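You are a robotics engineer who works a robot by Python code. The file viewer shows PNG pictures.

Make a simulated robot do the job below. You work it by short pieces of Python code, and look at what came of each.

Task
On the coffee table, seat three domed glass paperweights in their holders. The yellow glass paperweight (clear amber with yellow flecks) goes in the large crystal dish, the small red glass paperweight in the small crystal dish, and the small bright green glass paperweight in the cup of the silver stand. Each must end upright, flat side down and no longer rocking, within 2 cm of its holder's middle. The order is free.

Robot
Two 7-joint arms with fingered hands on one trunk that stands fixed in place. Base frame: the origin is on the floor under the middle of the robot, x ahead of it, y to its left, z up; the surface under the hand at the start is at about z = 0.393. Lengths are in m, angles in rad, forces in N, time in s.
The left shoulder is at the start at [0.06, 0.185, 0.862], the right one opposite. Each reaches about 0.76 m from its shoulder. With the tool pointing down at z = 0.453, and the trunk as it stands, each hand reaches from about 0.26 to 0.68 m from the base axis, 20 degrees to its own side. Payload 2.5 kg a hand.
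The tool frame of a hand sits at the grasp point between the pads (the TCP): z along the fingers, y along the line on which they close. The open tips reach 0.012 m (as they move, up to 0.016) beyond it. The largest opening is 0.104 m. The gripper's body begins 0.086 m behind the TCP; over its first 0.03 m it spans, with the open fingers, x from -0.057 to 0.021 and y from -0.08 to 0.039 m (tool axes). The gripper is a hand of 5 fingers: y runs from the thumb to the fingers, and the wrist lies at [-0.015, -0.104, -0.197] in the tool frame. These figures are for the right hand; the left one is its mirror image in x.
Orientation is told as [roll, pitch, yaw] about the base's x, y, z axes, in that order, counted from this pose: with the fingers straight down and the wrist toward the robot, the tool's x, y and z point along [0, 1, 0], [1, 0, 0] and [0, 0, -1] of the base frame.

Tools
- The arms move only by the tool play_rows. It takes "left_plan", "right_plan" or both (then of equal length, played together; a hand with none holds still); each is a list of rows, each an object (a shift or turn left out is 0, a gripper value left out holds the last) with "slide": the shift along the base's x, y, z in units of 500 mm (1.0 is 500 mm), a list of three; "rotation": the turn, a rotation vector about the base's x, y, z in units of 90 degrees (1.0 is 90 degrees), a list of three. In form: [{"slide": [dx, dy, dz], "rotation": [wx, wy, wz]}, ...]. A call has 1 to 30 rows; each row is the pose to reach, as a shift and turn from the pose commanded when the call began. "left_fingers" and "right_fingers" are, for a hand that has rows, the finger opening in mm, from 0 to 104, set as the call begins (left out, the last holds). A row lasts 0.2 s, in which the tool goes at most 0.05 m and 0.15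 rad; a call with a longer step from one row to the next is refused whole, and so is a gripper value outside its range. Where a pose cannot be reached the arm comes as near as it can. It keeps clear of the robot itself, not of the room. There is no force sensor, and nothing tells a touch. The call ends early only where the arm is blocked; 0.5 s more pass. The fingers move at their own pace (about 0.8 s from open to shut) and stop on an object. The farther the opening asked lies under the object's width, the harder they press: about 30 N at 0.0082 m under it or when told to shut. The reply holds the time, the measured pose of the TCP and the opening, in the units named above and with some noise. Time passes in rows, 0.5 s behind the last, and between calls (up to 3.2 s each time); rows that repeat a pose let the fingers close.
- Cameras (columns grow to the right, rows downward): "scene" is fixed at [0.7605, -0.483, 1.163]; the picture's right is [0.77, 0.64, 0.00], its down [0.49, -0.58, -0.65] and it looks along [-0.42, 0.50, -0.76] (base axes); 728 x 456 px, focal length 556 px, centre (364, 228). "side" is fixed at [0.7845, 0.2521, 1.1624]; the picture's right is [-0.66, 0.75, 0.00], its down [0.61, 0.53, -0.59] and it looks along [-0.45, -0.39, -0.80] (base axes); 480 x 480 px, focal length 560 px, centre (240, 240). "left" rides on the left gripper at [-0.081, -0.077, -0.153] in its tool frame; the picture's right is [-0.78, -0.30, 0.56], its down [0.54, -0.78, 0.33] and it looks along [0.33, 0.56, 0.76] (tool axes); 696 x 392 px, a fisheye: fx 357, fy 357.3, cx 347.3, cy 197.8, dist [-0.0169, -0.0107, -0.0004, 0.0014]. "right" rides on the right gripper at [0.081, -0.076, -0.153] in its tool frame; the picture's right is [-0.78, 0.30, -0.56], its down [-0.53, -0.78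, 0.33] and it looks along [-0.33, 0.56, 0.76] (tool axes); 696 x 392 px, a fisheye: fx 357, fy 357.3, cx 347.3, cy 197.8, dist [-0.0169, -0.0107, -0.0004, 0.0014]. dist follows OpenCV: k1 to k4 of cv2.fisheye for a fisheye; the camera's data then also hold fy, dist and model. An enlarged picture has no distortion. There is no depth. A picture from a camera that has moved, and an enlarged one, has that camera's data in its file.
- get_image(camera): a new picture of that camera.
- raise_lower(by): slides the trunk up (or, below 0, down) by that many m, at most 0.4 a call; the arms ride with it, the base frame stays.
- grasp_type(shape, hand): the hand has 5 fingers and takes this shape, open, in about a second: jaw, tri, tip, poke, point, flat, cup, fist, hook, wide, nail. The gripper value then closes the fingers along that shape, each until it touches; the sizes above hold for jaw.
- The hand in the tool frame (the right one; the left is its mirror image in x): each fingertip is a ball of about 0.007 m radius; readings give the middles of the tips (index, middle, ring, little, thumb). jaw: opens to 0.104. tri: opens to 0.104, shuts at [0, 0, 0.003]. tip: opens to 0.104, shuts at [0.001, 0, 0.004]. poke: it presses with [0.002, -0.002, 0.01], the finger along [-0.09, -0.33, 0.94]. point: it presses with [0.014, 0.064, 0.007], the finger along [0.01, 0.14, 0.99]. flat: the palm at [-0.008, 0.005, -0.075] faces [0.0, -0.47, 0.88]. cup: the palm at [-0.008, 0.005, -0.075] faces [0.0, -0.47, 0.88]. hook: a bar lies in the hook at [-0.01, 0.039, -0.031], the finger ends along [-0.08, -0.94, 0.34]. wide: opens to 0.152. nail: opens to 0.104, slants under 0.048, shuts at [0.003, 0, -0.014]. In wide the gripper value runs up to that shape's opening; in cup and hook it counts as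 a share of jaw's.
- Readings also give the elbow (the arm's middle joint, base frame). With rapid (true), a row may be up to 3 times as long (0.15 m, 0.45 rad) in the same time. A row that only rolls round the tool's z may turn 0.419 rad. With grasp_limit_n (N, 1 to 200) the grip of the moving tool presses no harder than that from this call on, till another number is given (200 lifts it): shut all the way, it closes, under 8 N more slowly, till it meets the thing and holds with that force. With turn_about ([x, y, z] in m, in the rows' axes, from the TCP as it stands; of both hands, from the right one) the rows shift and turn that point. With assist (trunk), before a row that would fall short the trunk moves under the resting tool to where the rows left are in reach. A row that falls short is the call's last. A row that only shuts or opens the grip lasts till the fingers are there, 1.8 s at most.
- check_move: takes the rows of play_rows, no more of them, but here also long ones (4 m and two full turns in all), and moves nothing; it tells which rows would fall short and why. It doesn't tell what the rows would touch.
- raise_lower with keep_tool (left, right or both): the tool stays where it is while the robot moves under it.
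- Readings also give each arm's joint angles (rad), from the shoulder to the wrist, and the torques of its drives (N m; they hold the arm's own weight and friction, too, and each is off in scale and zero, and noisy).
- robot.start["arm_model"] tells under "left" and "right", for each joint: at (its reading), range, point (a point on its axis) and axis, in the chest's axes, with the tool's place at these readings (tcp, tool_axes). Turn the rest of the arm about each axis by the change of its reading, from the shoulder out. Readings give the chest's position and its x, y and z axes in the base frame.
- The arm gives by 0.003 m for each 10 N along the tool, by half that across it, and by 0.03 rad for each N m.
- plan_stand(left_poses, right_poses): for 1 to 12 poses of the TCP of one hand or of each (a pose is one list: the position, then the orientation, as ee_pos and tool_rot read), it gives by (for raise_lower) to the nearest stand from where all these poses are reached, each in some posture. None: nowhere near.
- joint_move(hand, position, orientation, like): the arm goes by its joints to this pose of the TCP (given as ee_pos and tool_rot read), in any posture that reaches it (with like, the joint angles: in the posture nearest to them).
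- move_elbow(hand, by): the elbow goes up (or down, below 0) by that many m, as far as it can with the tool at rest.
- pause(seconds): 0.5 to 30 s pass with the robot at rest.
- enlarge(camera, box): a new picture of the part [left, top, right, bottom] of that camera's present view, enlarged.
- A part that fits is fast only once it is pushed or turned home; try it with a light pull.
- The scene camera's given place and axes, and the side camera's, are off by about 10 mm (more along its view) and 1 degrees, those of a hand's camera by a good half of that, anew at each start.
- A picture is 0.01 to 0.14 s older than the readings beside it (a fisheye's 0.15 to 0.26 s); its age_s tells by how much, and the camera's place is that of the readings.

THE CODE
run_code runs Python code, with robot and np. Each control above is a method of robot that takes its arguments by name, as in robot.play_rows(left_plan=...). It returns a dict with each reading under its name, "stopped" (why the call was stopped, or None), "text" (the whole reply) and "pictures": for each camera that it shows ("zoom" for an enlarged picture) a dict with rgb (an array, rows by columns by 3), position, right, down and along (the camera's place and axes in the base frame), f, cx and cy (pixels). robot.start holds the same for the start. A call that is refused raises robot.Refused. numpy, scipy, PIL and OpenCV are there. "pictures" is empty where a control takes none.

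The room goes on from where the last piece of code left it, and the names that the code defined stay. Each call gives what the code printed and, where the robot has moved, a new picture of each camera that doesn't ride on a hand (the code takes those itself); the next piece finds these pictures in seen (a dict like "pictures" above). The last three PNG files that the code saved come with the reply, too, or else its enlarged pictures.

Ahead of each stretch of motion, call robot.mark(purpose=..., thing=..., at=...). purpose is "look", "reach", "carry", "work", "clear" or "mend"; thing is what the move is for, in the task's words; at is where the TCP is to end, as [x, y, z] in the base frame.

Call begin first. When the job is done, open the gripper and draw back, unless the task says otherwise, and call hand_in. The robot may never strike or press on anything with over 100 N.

Request:
begin()

```text
The code runs in /workdir/runs/start0.
clock: 0.0
left_ee_pos: [0.4013, 0.126, 0.6291]
left_tool_rot: [0.001, -0.001, 0.0]
left_width: 0.1037
left_shape: jaw
left_fingertips: [[-0.006, 0.0582, 0.0027], [0.0113, 0.0593, 0.0044], [0.0283, 0.0604, -0.0007], [0.042, 0.0577, -0.0197], [0.0001, -0.0587, 0.0018]]
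left_joint angles: [0.342, 0.176, -0.288, 2.34, 0.084, -1.998, 0.363]
left_joint torques: [6.56, -0.27, 0.35, 3.47, -0.21, 0.73, 0.1]
left_elbow: [0.1679, 0.228, 0.6185]
right_ee_pos: [0.4304, -0.2504, 0.6271]
right_tool_rot: [0.0, 0.0, 0.0]
right_width: 0.1038
right_shape: jaw
right_fingertips: [[0.0054, 0.0577, 0.0025], [-0.0105, 0.0592, 0.0043], [-0.0286, 0.059, 0.0], [-0.0433, 0.057, -0.0188], [0.0003, -0.0588, 0.0012]]
right_joint angles: [0.326, 0.902, -0.185, 2.18, 0.74, -1.541, 0.572]
right_joint torques: [5.97, 4.43, 3.59, 1.33, -0.41, 0.63, 0.02]
right_elbow: [0.1326, -0.3926, 0.7069]
trunk travel left (down, up): [-0.257, 0.683]
chest position: [0.0005, 0.0, 0.8636]
chest axes: [[1.0, -0.0004, 0.0], [0.0004, 1.0, 0.0], [0.0, 0.0, 1.0]]
at 0 s; pictures: scene, side
```

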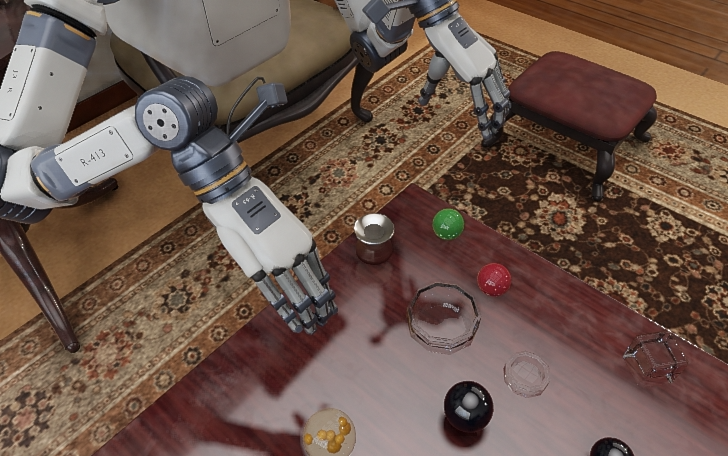

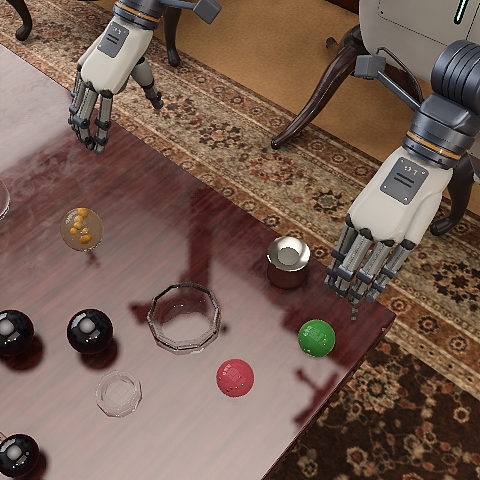

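```python
import numpy as np, cv2
from PIL import Image
print(robot.start.keys())
for k,v in robot.start['pictures'].items():
    print(k, {a:(b if a!='rgb' else b.shape) for a,b in v.items()})
print(robot.start['arm_model'])
z1=robot.enlarge(camera='scene', box=[330,180,570,400])
z2=robot.enlarge(camera='side', box=[130,220,360,440])
z3=robot.enlarge(camera='side', box=[0,170,200,370])
for z in (z1,z2,z3):
    print({a:(b if a!='rgb' else b.shape) for a,b in z['pictures']['zoom'].items()})
```

```text
dict_keys(['stopped', 'text', 'clock', 'left_ee_pos', 'left_tool_rot', 'left_width', 'left_shape', 'left_fingertips', 'left_joint angles', 'left_joint torques', 'left_elbow', 'right_ee_pos', 'right_tool_rot', 'right_width', 'right_shape', 'right_fingertips', 'right_joint angles', 'right_joint torques', 'right_elbow', 'trunk travel left (down, up)', 'chest position', 'chest axes', 'pictures', 'arm_model'])
scene {'position': array([ 0.7605, -0.483 ,  1.163 ]), 'right': array([0.7667, 0.6421, 0.    ]), 'down': array([ 0.487 , -0.5815, -0.6517]), 'along': array([-0.4184,  0.4996, -0.7585]), 'f': 555.9, 'cx': 364.0, 'cy': 228.0, 'age_s': 0.041, 'rgb': (456, 728, 3)}
right {'position': array([ 0.3547, -0.1697,  0.7814]), 'right': array([ 0.2987, -0.7744,  0.5578]), 'down': array([-0.7757, -0.5375, -0.3307]), 'along': array([ 0.556 , -0.3339, -0.7613]), 'f': 357.0, 'cx': 347.3, 'cy': 197.8, 'fy': 357.3, 'dist': array([-0.0169, -0.0107, -0.0004,  0.0014]), 'model': 'fisheye', 'age_s': 0.244, 'rgb': (392, 696, 3)}
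left {'position': array([0.3245, 0.0464, 0.7818]), 'right': array([-0.297 , -0.7765, -0.5557]), 'down': array([-0.7762,  0.5353, -0.3333]), 'along': array([ 0.5562,  0.3323, -0.7618]), 'f': 357.0, 'cx': 347.3, 'cy': 197.8, 'fy': 357.3, 'dist': array([-0.0169, -0.0107, -0.0004,  0.0014]), 'model': 'fisheye', 'age_s': 0.168, 'rgb': (392, 696, 3)}
side {'position': array([0.7845, 0.2521, 1.1624]), 'right': array([-0.6575,  0.7534,  0.    ]), 'down': array([ 0.6062,  0.5291, -0.5938]), 'along': array([-0.4474, -0.3904, -0.8046]), 'f': 559.6, 'cx': 240.0, 'cy': 240.0, 'age_s': 0.023, 'rgb': (480, 480, 3)}
{'left': {'at': [0.34296, 0.17698, -0.28798, 2.34101, 0.08447, -1.99823, 0.36303], 'range': [[-1.15192, 2.96706], [-0.40143, 2.56563], [-2.56563, 2.56563], [0.03491, 2.51327], [-2.86234, 2.86234], [-2.00713, 2.00713], [-3.00197, 3.00197]], 'point': [[0.06, 0.1262, 0.0], [0.06, 0.185, 0.0], [0.0868, 0.1993, -0.0751], [0.1678, 0.2269, -0.2448], [0.2211, 0.1987, -0.1841], [0.2971, 0.1415, -0.0351], [0.3302, 0.1415, -0.079]], 'axis': [[0.0, -1.0, 0.0], [0.9418, 0.0, 0.3362], [-0.331, -0.1761, 0.9271], [-0.2107, -0.9439, -0.2545], [-0.4298, 0.3232, -0.8431], [-0.284, -0.9347, -0.2136], [-0.6019, 0.0004, 0.7986]], 'slides': [False, False, False, False, False, False, False], 'tcp': [0.4015, 0.1265, -0.2323], 'tool_axes': [[0.0004, 1.0, -0.0001], [1.0, -0.0004, 0.0001], [0.0001, -0.0001, -1.0]]}, 'right': {'at': [0.32568, 0.90181, -0.18483, 2.17957, 0.74019, -1.54165, 0.57282], 'range': [[-1.15192, 2.96706], [-0.40143, 2.56563], [-2.56563, 2.56563], [0.03491, 2.51327], [-2.86234, 2.86234], [-2.00713, 2.00713], [-3.00197, 3.00197]], 'point': [[0.06, -0.1262, 0.0], [0.06, -0.185, 0.0], [0.0761, -0.2485, -0.0476], [0.1331, -0.3945, -0.1551], [0.2048, -0.361, -0.1226], [0.3265, -0.2651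, -0.0374], [0.3596, -0.2651, -0.0813]], 'axis': [[0.0, -1.0, 0.0], [-0.9474, 0.0, -0.3199], [0.1984, -0.7845, -0.5876], [-0.0725, -0.6096, 0.7894], [0.6884, 0.5422, 0.4819], [0.4332, -0.8401, 0.3263], [0.6016, -0.0001, -0.7988]], 'slides': [False, False, False, False, False, False, False], 'tcp': [0.4309, -0.2502, -0.2347], 'tool_axes': [[-0.0004, 1.0, -0.0004], [1.0, 0.0004, -0.0003], [-0.0003, -0.0004, -1.0]]}}
{'position': array([ 0.7605, -0.483 ,  1.163 ]), 'right': array([0.7667, 0.6421, 0.    ]), 'down': array([ 0.487 , -0.5815, -0.6517]), 'along': array([-0.4184,  0.4996, -0.7585]), 'f': 1152.3, 'cx': 185.7, 'cy': 99.5, 'age_s': 0.041, 'rgb': (456, 728, 3)}
{'position': array([0.7845, 0.2521, 1.1624]), 'right': array([-0.6575,  0.7534,  0.    ]), 'down': array([ 0.6062,  0.5291, -0.5938]), 'along': array([-0.4474, -0.3904, -0.8046]), 'f': 1167.9, 'cx': 229.6, 'cy': 52.2, 'age_s': 0.023, 'rgb': (480, 480, 3)}
{'position': array([0.7845, 0.2521, 1.1624]), 'right': array([-0.6575,  0.7534,  0.    ]), 'down': array([ 0.6062,  0.5291, -0.5938]), 'along': array([-0.4474, -0.3904, -0.8046]), 'f': 1343.1, 'cx': 576.0, 'cy': 168.0, 'age_s': 0.023, 'rgb': (480, 480, 3)}
at 0 s; pictures: 002_zoom.png, 003_zoom.png, 004_zoom.png
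```

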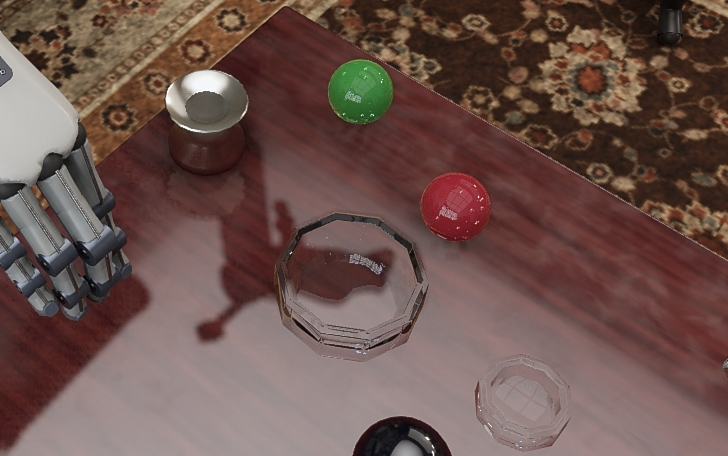

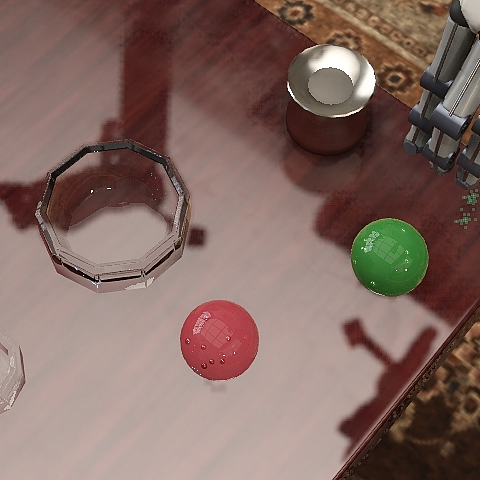

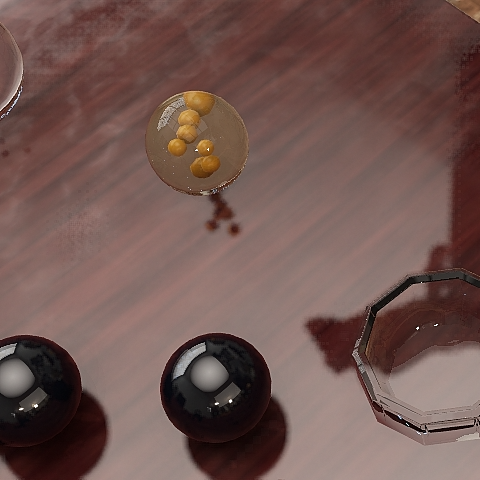

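```python
L=robot.get_image(camera='left')['pictures']['left']
R=robot.get_image(camera='right')['pictures']['right']
Image.fromarray(L['rgb']).resize((1392,784),Image.LANCZOS).save('L0.png')
Image.fromarray(R['rgb']).resize((1392,784),Image.LANCZOS).save('R0.png')
```

```text
at 0 s; pictures: L0.png, R0.png
```

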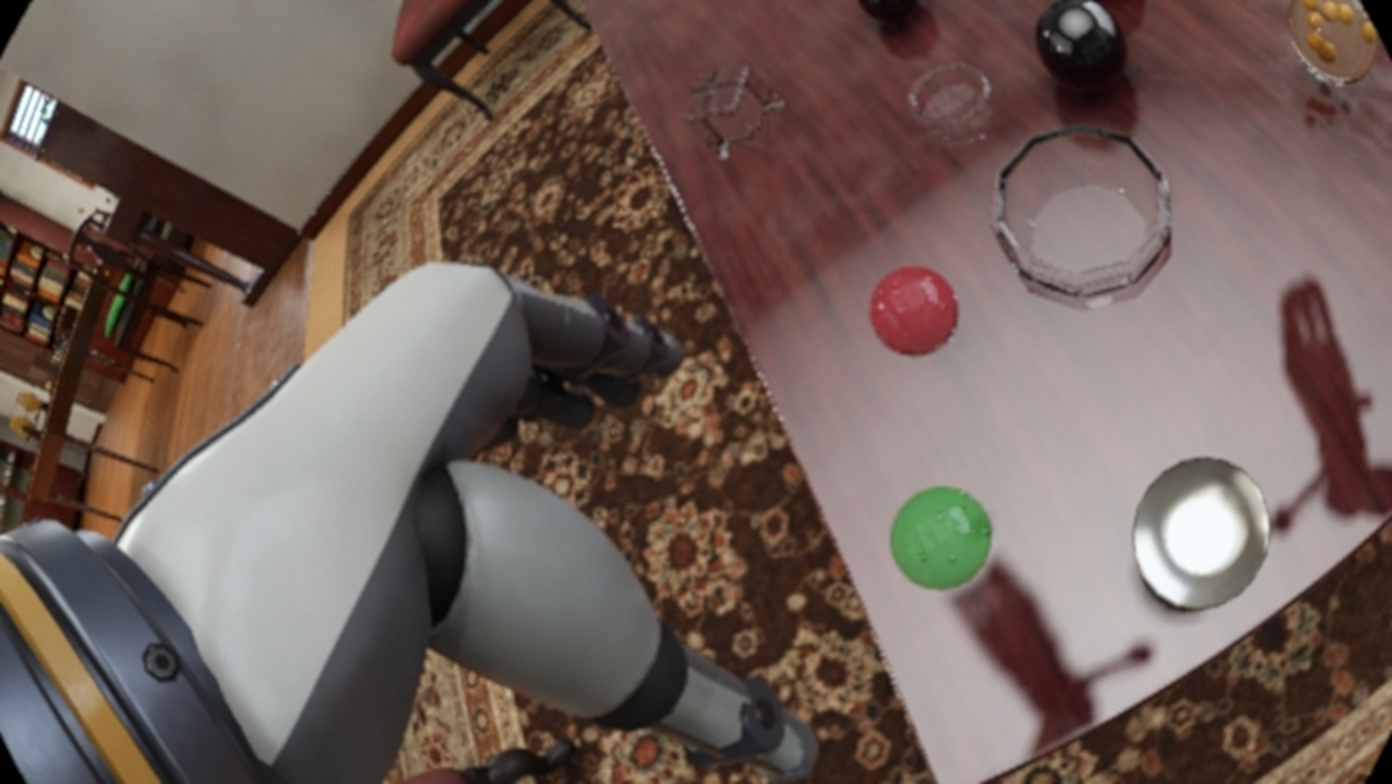

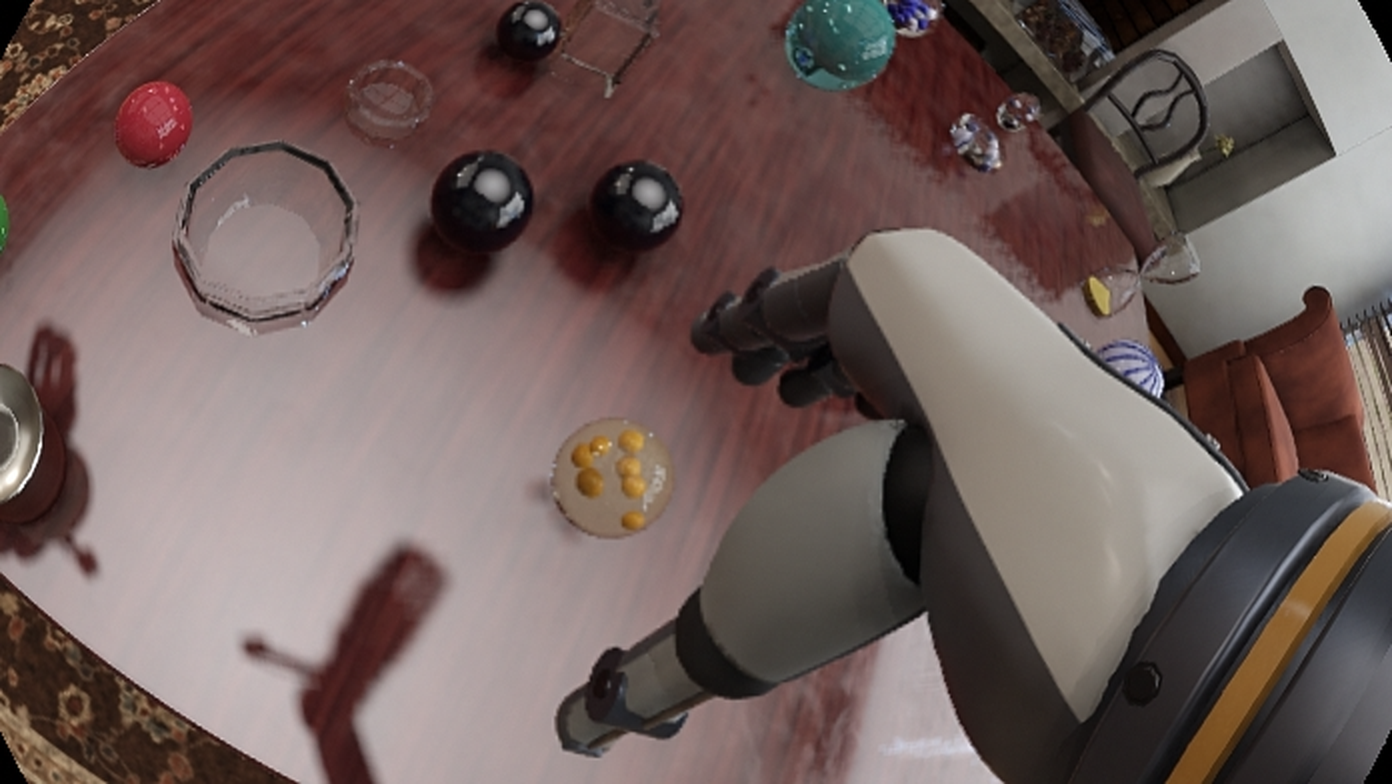

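```python
S=robot.start['pictures']['scene']; D=robot.start['pictures']['side']
def ray(c,u,v):
    if c.get('model')=='fisheye':
        K=np.array([[c['f'],0,c['cx']],[0,c['fy'],c['cy']],[0,0,1.]])
        p=cv2.fisheye.undistortPoints(np.array([[[u,v]]],float),K,np.array(c['dist'],float))[0,0]
        x,y=p
    else:
        x=(u-c['cx'])/c['f']; y=(v-c['cy'])/c.get('fy',c['f'])
    d=x*np.array(c['right'])+y*np.array(c['down'])+np.array(c['along'])
    return np.array(c['position'],float), d/np.linalg.norm(d)
def proj(c,p):
    q=np.atleast_2d(np.array(p,float))-c['position']
    x=q@c['right']; y=q@c['down']; z=q@c['along']
    if c.get('model')=='fisheye':
        r=np.hypot(x,y); th=np.arctan2(r,z); k=c['dist']
        td=th*(1+k[0]*th**2+k[1]*th**4+k[2]*th**6+k[3]*th**8)
        o=np.stack([c['cx']+c['f']*td*x/r, c['cy']+c['fy']*td*y/r],1)
    else:
        o=np.stack([c['cx']+c['f']*x/z, c['cy']+c.get('fy',c['f'])*y/z],1)
    return o[0] if np.ndim(p)==1 else o
def tri(rs):
    A=np.zeros((3,3));b=np.zeros(3)
    for o,d in rs:
        M=np.eye(3)-np.outer(d,d);A+=M;b+=M@o
    p=np.linalg.solve(A,b)
    return p,[round(float(np.linalg.norm(np.cross(p-o,d))),4) for o,d in rs]
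def onz(c,u,v,z):
    o,d=ray(c,u,v); return o+d*(z-o[2])/d[2]
obs={'green':[(S,448,224),(D,316.5,338),(L,470.5,269)],
'red':[(S,494,279.5),(D,235,378),(L,457,155),(R,77,62)],
'yellow':[(S,328.5,433),(D,82,229),(L,666,17),(R,306.5,239)],
'stand':[(S,374,228.5),(D,288.5,253.5),(L,600.5,266.5)],
'big':[(S,444,315),(D,184.5,315),(L,541,103),(R,133,113)],
'small':[(S,527,372),(D,119,393),(L,475,48),(R,195,48)],
'blk1':[(S,468.5,406),(D,90,332),(L,540.5,21),(R,241.5,100.5)],
}
P0={}
for k,v in obs.items():
    p,e=tri([ray(*o) for o in v]);P0[k]=p;print(k,p.round(4),e)
Z={}
for k in ['green','red','yellow','stand','big','small']:
    for n,c in [('scene',S),('side',D),('left',L),('right',R)]:
        u,v=proj(c,P0[k]);H,W=c['rgb'].shape[:2]
        if not(0<u<W and 0<v<H): continue
        h=40 if k!='big' else 55
        if n in('left','right'): h*=1.1
        box=[int(max(0,u-h)),int(max(0,v-h)),int(min(W,u+h)),int(min(H,v+h))]
        Z[k,n]=robot.enlarge(camera=n,box=box)['pictures']['zoom']
        print(k,n,box,Z[k,n]['rgb'].shape,Z[k,n]['f'],Z[k,n]['cx'],Z[k,n]['cy'])
def sheet(keys,fn,cols=4):
    ims=[]
    for key in keys:
        if key in Z:
            im=Z[key]['rgb'];H,W=im.shape[:2]
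            x0=(W-H)//2
            ims.append(np.array(Image.fromarray(im[:,x0:x0+H]).resize((480,480),Image.LANCZOS)))
        else: ims.append(np.zeros((480,480,3),np.uint8))
    rows=[np.hstack(ims[i:i+cols]) for i in range(0,len(ims),cols)]
    Image.fromarray(np.vstack(rows)).save(fn)
cams=['scene','side','left','right']
sheet([(k,n) for k in ['green','red'] for n in cams],'s1.png')
sheet([(k,n) for k in ['yellow','stand'] for n in cams],'s2.png')
sheet([(k,n) for k in ['big','small'] for n in cams],'s3.png')
```

```text
green [0.4388 0.1029 0.4181] [0.0208, 0.0116, 0.0142]
red [0.5628 0.0558 0.4173] [0.0214, 0.0135, 0.0102, 0.0111]
yellow [ 0.5363 -0.3051  0.4278] [0.0121, 0.0095, 0.0068, 0.0097]
stand [ 0.3641 -0.01    0.4515] [0.0179, 0.0088, 0.0136]
big [ 0.5441 -0.0603  0.4339] [0.0197, 0.0127, 0.0093, 0.0117]
small [ 0.6869 -0.0527  0.4168] [0.0195, 0.0133, 0.0076, 0.0117]
blk1 [ 0.6529 -0.152   0.423 ] [0.017, 0.0119, 0.0072, 0.0112]
green scene [396, 181, 476, 261] (456, 728, 3) 3168.8 -46.4 267.9
green side [279, 305, 359, 385] (480, 480, 3) 3357.7 -234.0 -390.0
green left [420, 213, 508, 301] (696, 696, 3) 2356.8 -487.6 -82.8
red scene [441, 234, 521, 314] (456, 728, 3) 3168.8 -302.9 -34.2
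red side [198, 347, 278, 427] (480, 480, 3) 3357.7 252.0 -642.0
red left [406, 105, 494, 193] (696, 696, 3) 2461.0 -409.2 713.5
red right [40, 18, 128, 106] (696, 696, 3) 1007.7 1436.0 922.6
yellow scene [280, 388, 360, 456] (456, 728, 3) 3727.9 659.1 -1072.9
yellow side [43, 194, 123, 274] (480, 480, 3) 3357.7 1182.0 276.0
yellow left [617, 0, 696, 60] (696, 696, 3) 431.8 -230.1 925.8
yellow right [270, 195, 358, 283] (696, 696, 3) 2596.4 600.2 37.0
stand scene [323, 185, 403, 265] (456, 728, 3) 3168.8 369.7 245.1
stand side [251, 218, 331, 298] (480, 480, 3) 3357.7 -66.0 132.0
stand left [549, 209, 637, 297] (696, 696, 3) 1416.2 -905.6 48.9
stand right [0, 171, 49, 259] (696, 696, 3) 1554.8 2469.9 223.9
big scene [377, 253, 487, 363] (456, 728, 3) 2304.6 82.1 -103.6
big side [131, 268, 241, 378] (480, 480, 3) 2441.9 475.6 -122.2
big left [473, 38, 594, 159] (696, 696, 3) 1239.3 -458.6 791.9
big right [82, 53, 203, 174] (696, 696, 3) 1171.3 1199.3 716.5
small scene [474, 325, 554, 405] (456, 728, 3) 3168.8 -491.0 -552.9
small side [78, 363, 158, 443] (480, 480, 3) 3357.7 972.0 -738.0
small left [425, 2, 513, 90] (696, 696, 3) 1928.0 -426.5 1307.5
small right [159, 5, 247, 93] (696, 696, 3) 1856.8 1247.5 1274.0
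at 0 s; pictures: s1.png, s2.png, s3.png
```

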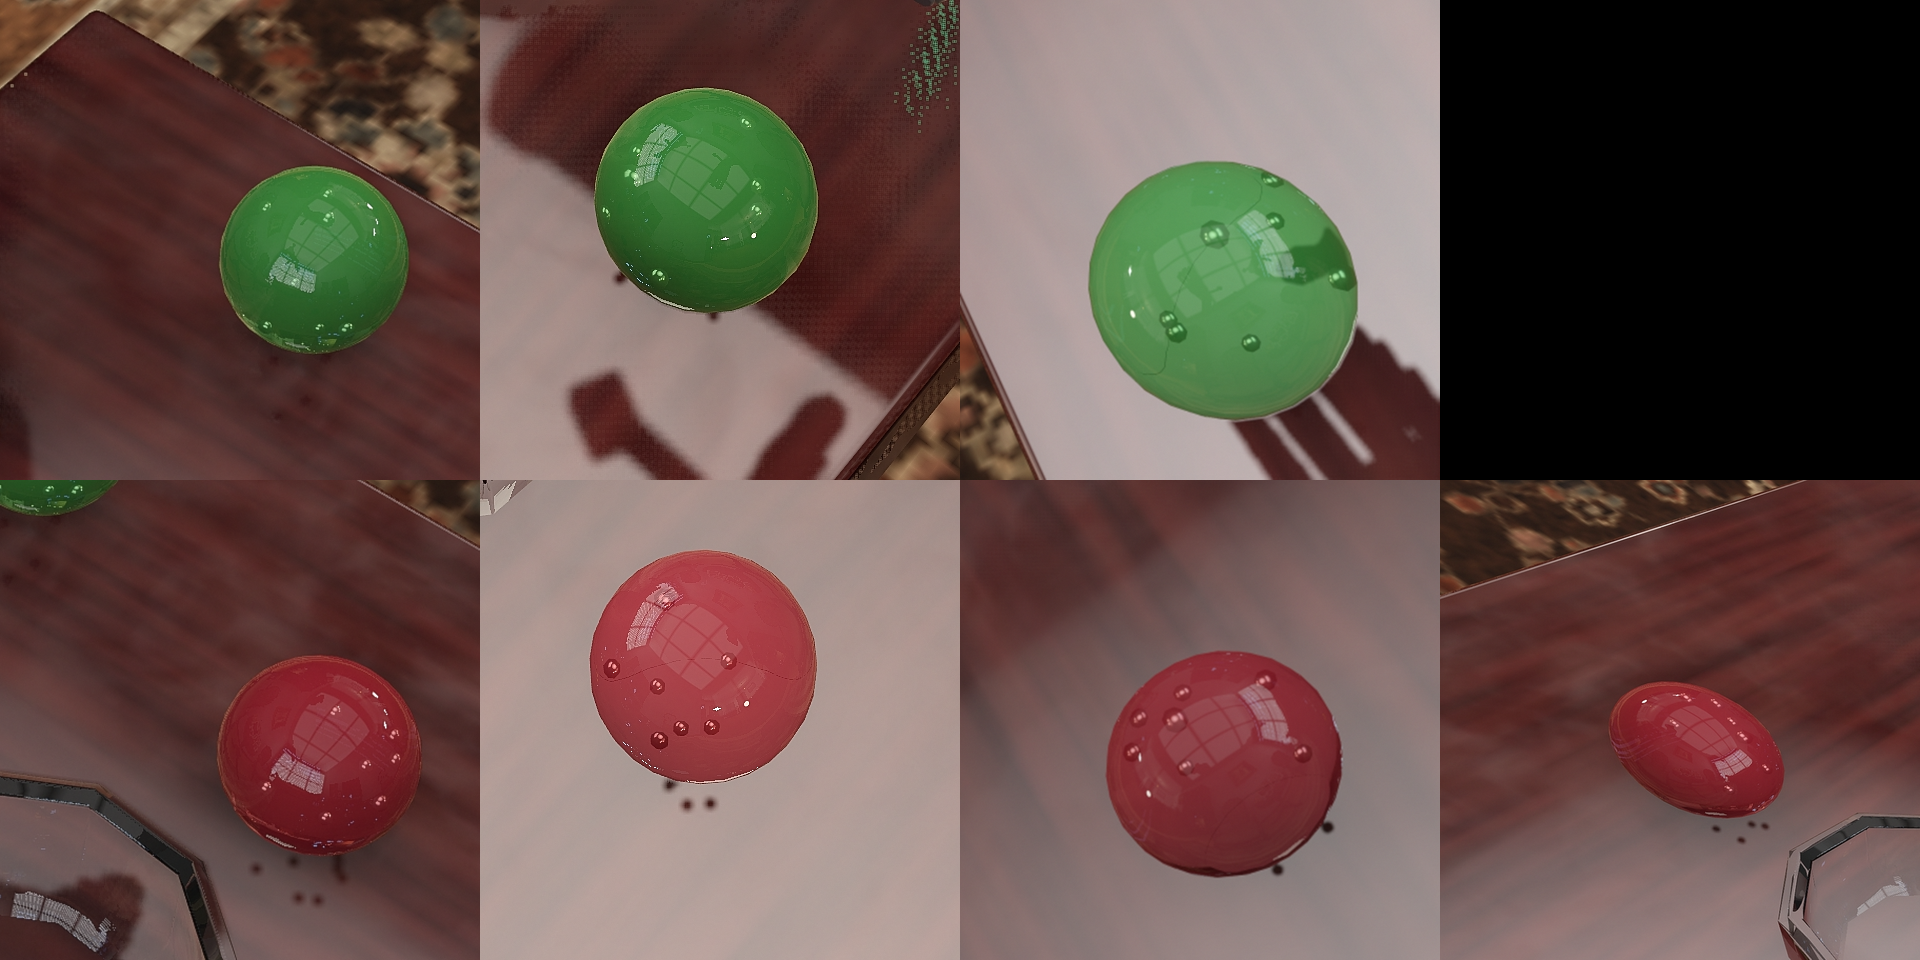

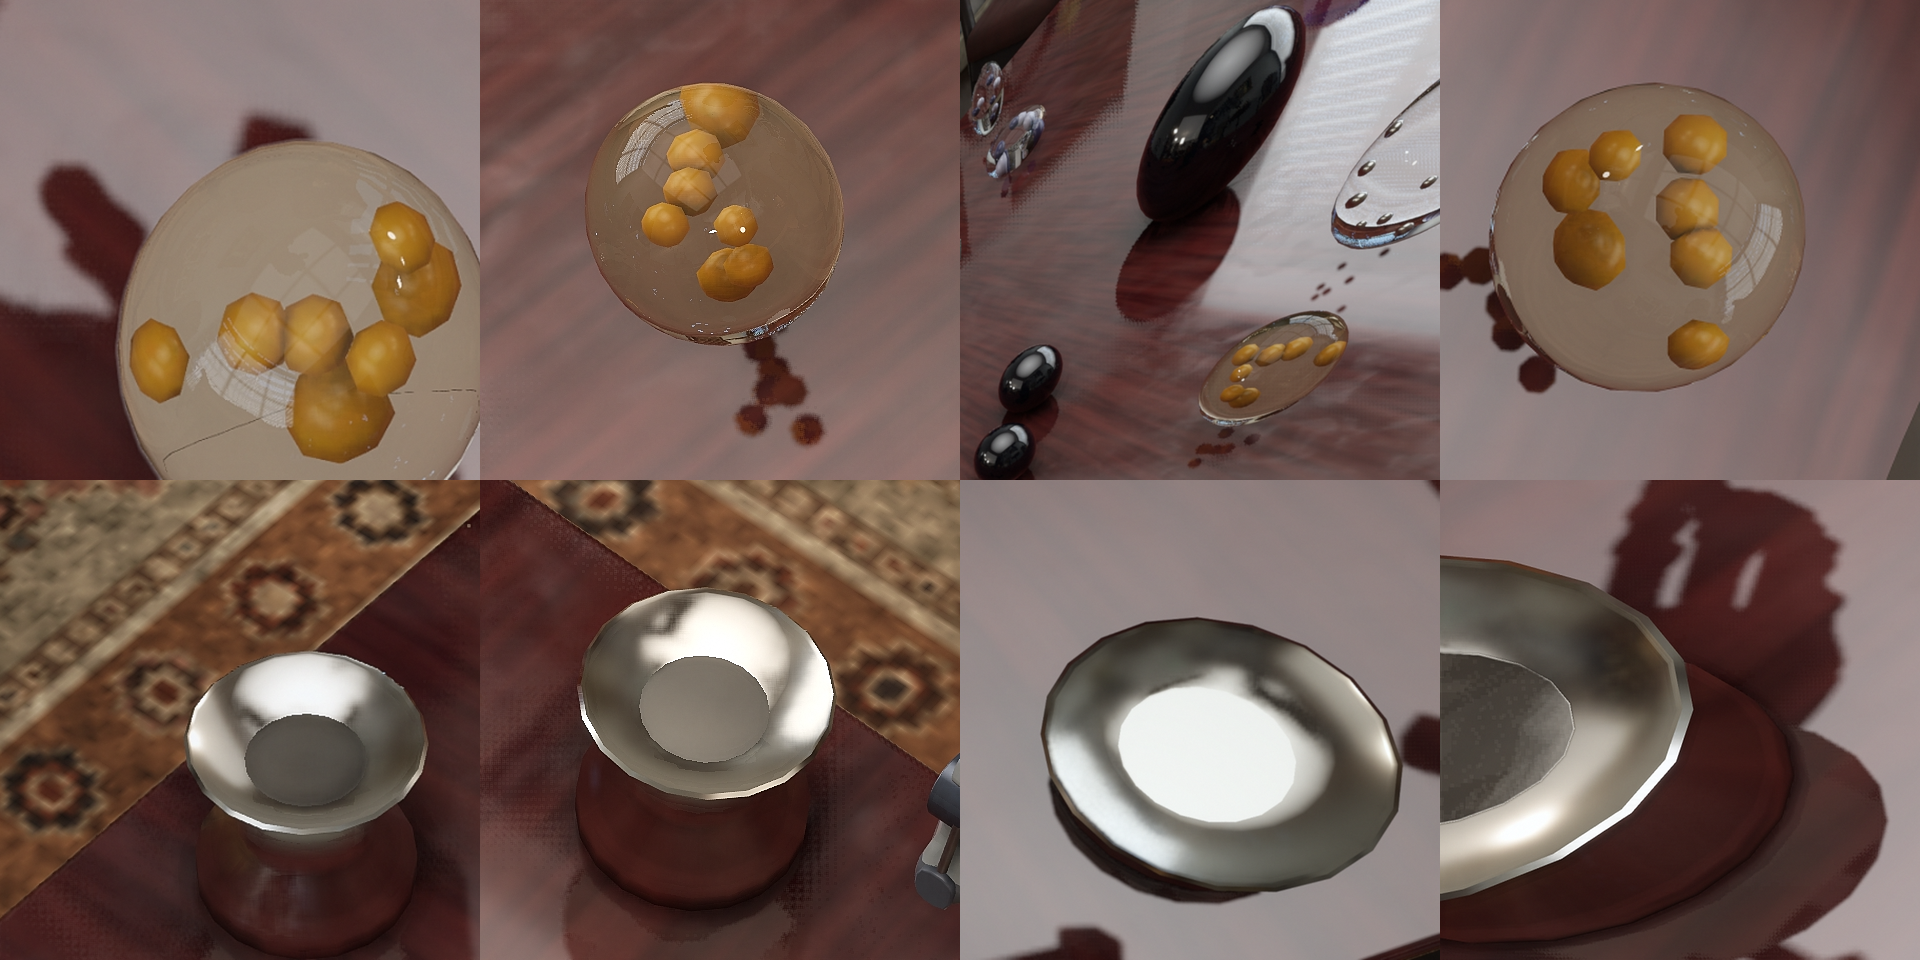

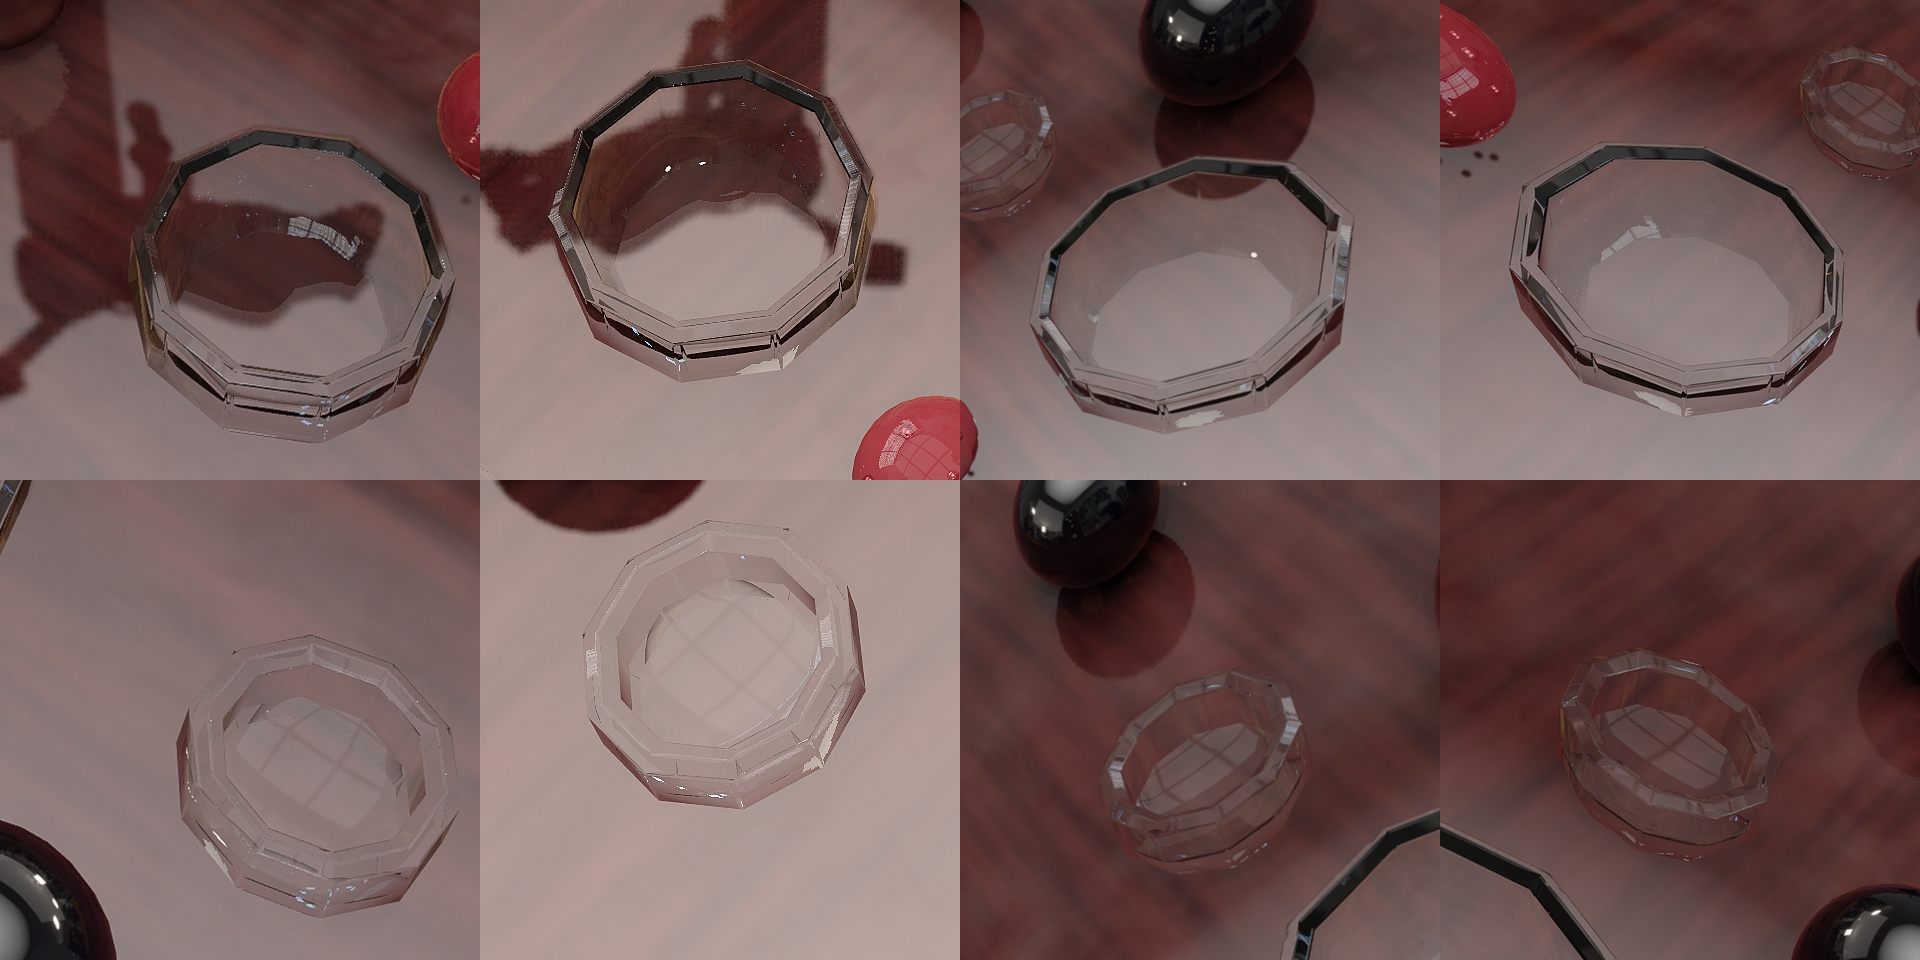

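```python
from scipy.spatial.transform import Rotation as Rot
R0=np.array([[0,1,0],[1,0,0],[0,0,-1.]]).T
def toolR(rpy): return Rot.from_euler('xyz',rpy).as_matrix()@R0
def tips(st,h):
    return np.array(st[h+'_ee_pos'])+np.array(st[h+'_fingertips'])@toolR(st[h+'_tool_rot']).T
st=robot.start
TL=tips(st,'left');TR=tips(st,'right')
print(TL,TR)
def zoom_at(n,c,p,h):
    u,v=proj(c,p);H,W=c['rgb'].shape[:2]
    box=[int(max(0,u-h)),int(max(0,v-h)),int(min(W,u+h)),int(min(H,v+h))]
    return robot.enlarge(camera=n,box=box)['pictures']['zoom']
Z['TL','scene']=zoom_at('scene',S,TL.mean(0)*0.6+TL[4]*0.4,60)
Z['TR','scene']=zoom_at('scene',S,TR[:4].mean(0),45)
Z['TL','side']=zoom_at('side',D,TL[:4].mean(0),50)
Z['TR','side']=zoom_at('side',D,TR.mean(0)*0.6+TR[4]*0.4,60)
def tile(z,pts=None,size=720):
    im=z['rgb'];H,W=im.shape[:2];x0=(W-H)//2
    t=np.array(Image.fromarray(im[:,x0:x0+H]).resize((size,size),Image.LANCZOS))
    if pts is not None:
        for i,(u,v) in enumerate(proj(z,pts)):
            q=(int((u-x0)*size/H),int(v*size/H))
            cv2.circle(t,q,3,(255,255,0),-1);cv2.putText(t,str(i),q,0,0.6,(0,255,255),1)
    return t
Image.fromarray(np.hstack([tile(Z['TL','scene'],TL),tile(Z['TR','scene'],TR)])).save('t1.png')
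Image.fromarray(np.hstack([tile(Z['TL','side'],TL),tile(Z['TR','side'],TR)])).save('t2.png')
print(proj(L,TL)*2,proj(R,TR)*2)
```

```text
[[0.45950268 0.1200027  0.6264522 ]
 [0.46060436 0.13730439 0.6247706 ]
 [0.46169924 0.15429929 0.6298887 ]
 [0.45898023 0.16798028 0.64889968]
 [0.34260183 0.1261018  0.6272414 ]] [[ 0.4881 -0.245   0.6246]
 [ 0.4896 -0.2609  0.6228]
 [ 0.4894 -0.279   0.6271]
 [ 0.4874 -0.2937  0.6459]
 [ 0.3716 -0.2501  0.6259]]
[[658.89165825 351.05721479]
 [619.71591506 380.94075881]
 [570.25965696 401.48326268]
 [500.29474703 411.6539665 ]
 [773.40496167 734.94501006]] [[729.46079848 359.22565569]
 [765.2248863  385.61129408]
 [814.4550113  411.94812003]
 [885.98680474 422.77722708]
 [612.78644884 739.21678937]]
at 0 s; pictures: t1.png, t2.png
```

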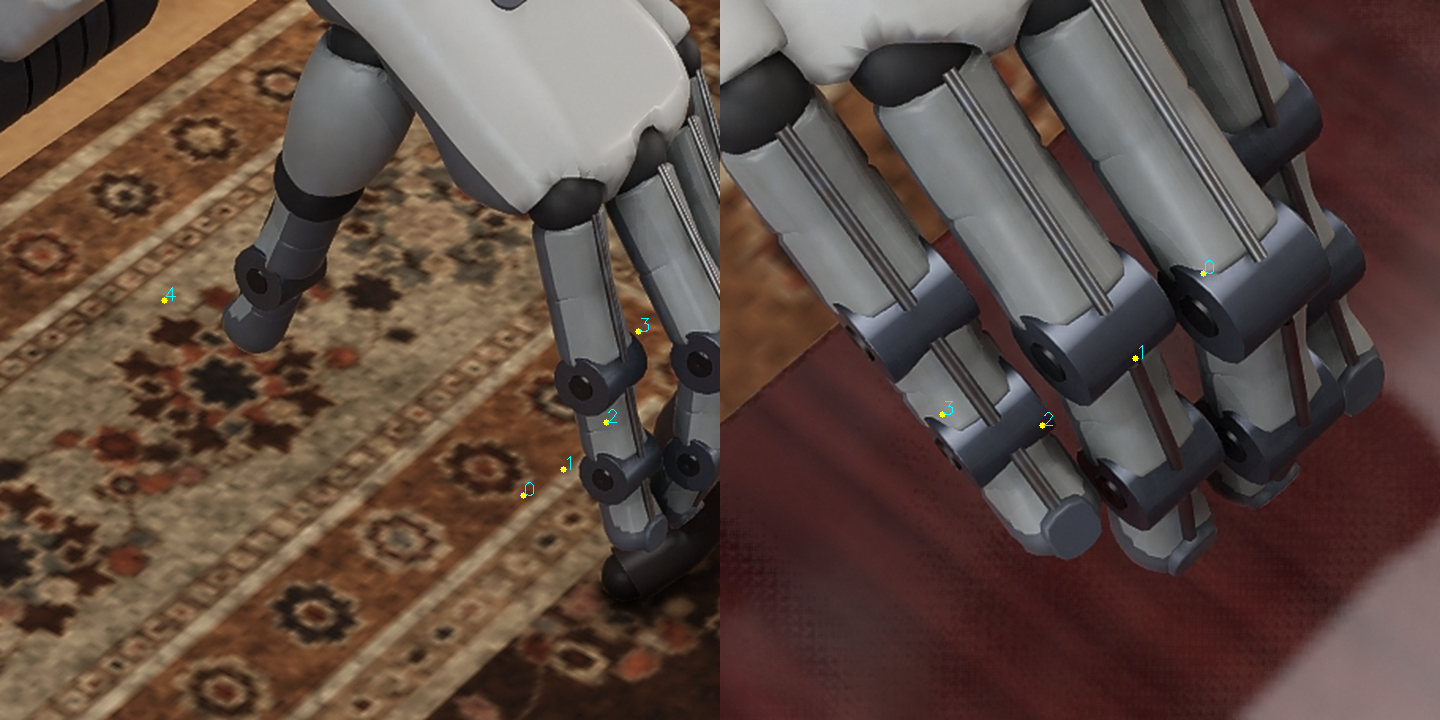

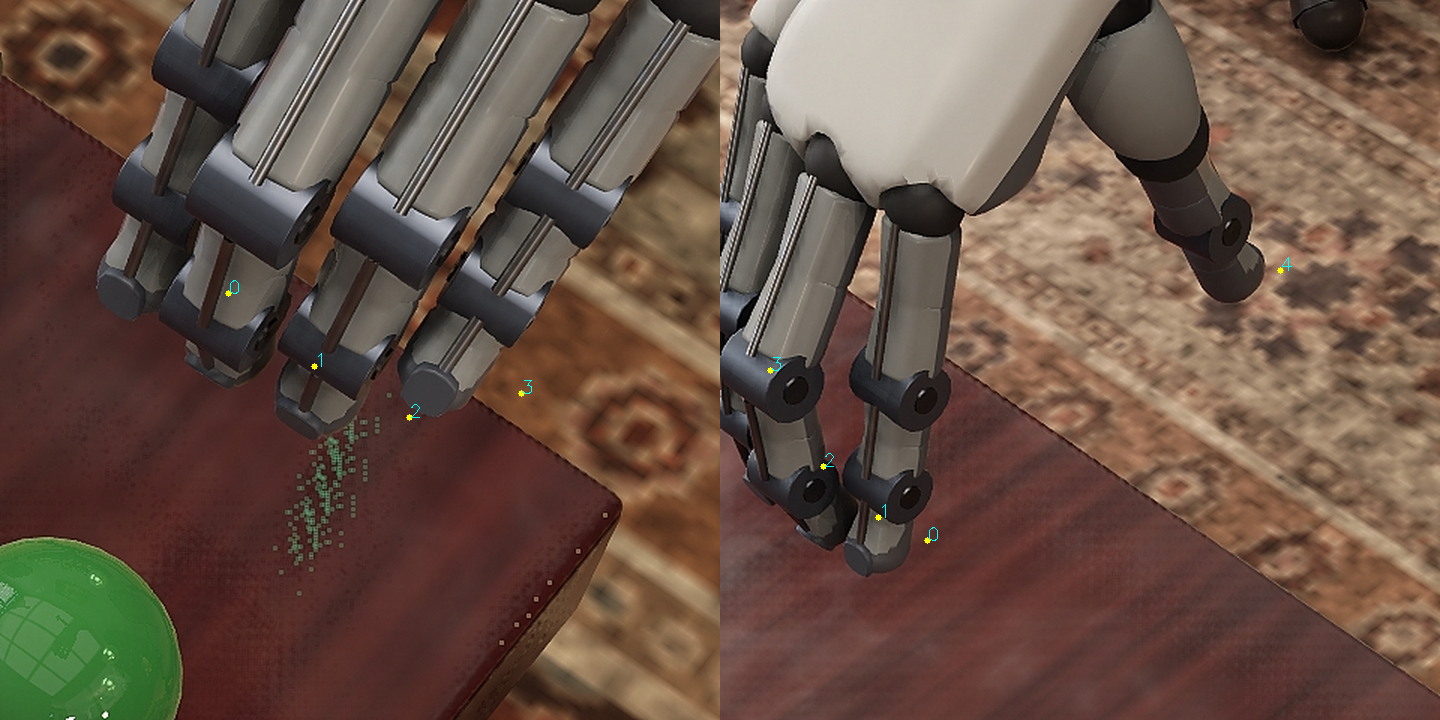

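```python
Image.fromarray(np.vstack([np.hstack([tile(Z['big','scene']),tile(Z['big','side'])]),np.hstack([tile(Z['big','left']),tile(Z['big','right'])])])).save('t1.png')
def bright(t,g=1.8): return np.clip((t.astype(float)-t.mean())*g+128,0,255).astype(np.uint8)
Image.fromarray(np.vstack([np.hstack([bright(tile(Z['small','scene']),2.5),bright(tile(Z['small','side']),2.5)]),np.hstack([bright(tile(Z['small','left']),2.5),bright(tile(Z['small','right']),2.5)])])).save('t2.png')
Z['Lf','left']=zoom_at('left',L,TL[1],50);Z['Lt','left']=zoom_at('left',L,TL[4],24)
Z['Rf','right']=zoom_at('right',R,TR[1],50);Z['Rt','right']=zoom_at('right',R,TR[4],24)
Image.fromarray(np.vstack([np.hstack([tile(Z['Lf','left'],TL),tile(Z['Lt','left'],TL)]),np.hstack([tile(Z['Rf','right'],TR),tile(Z['Rt','right'],TR)])])).save('t3.png')
```

```text
at 0 s; pictures: t1.png, t2.png, t3.png
```

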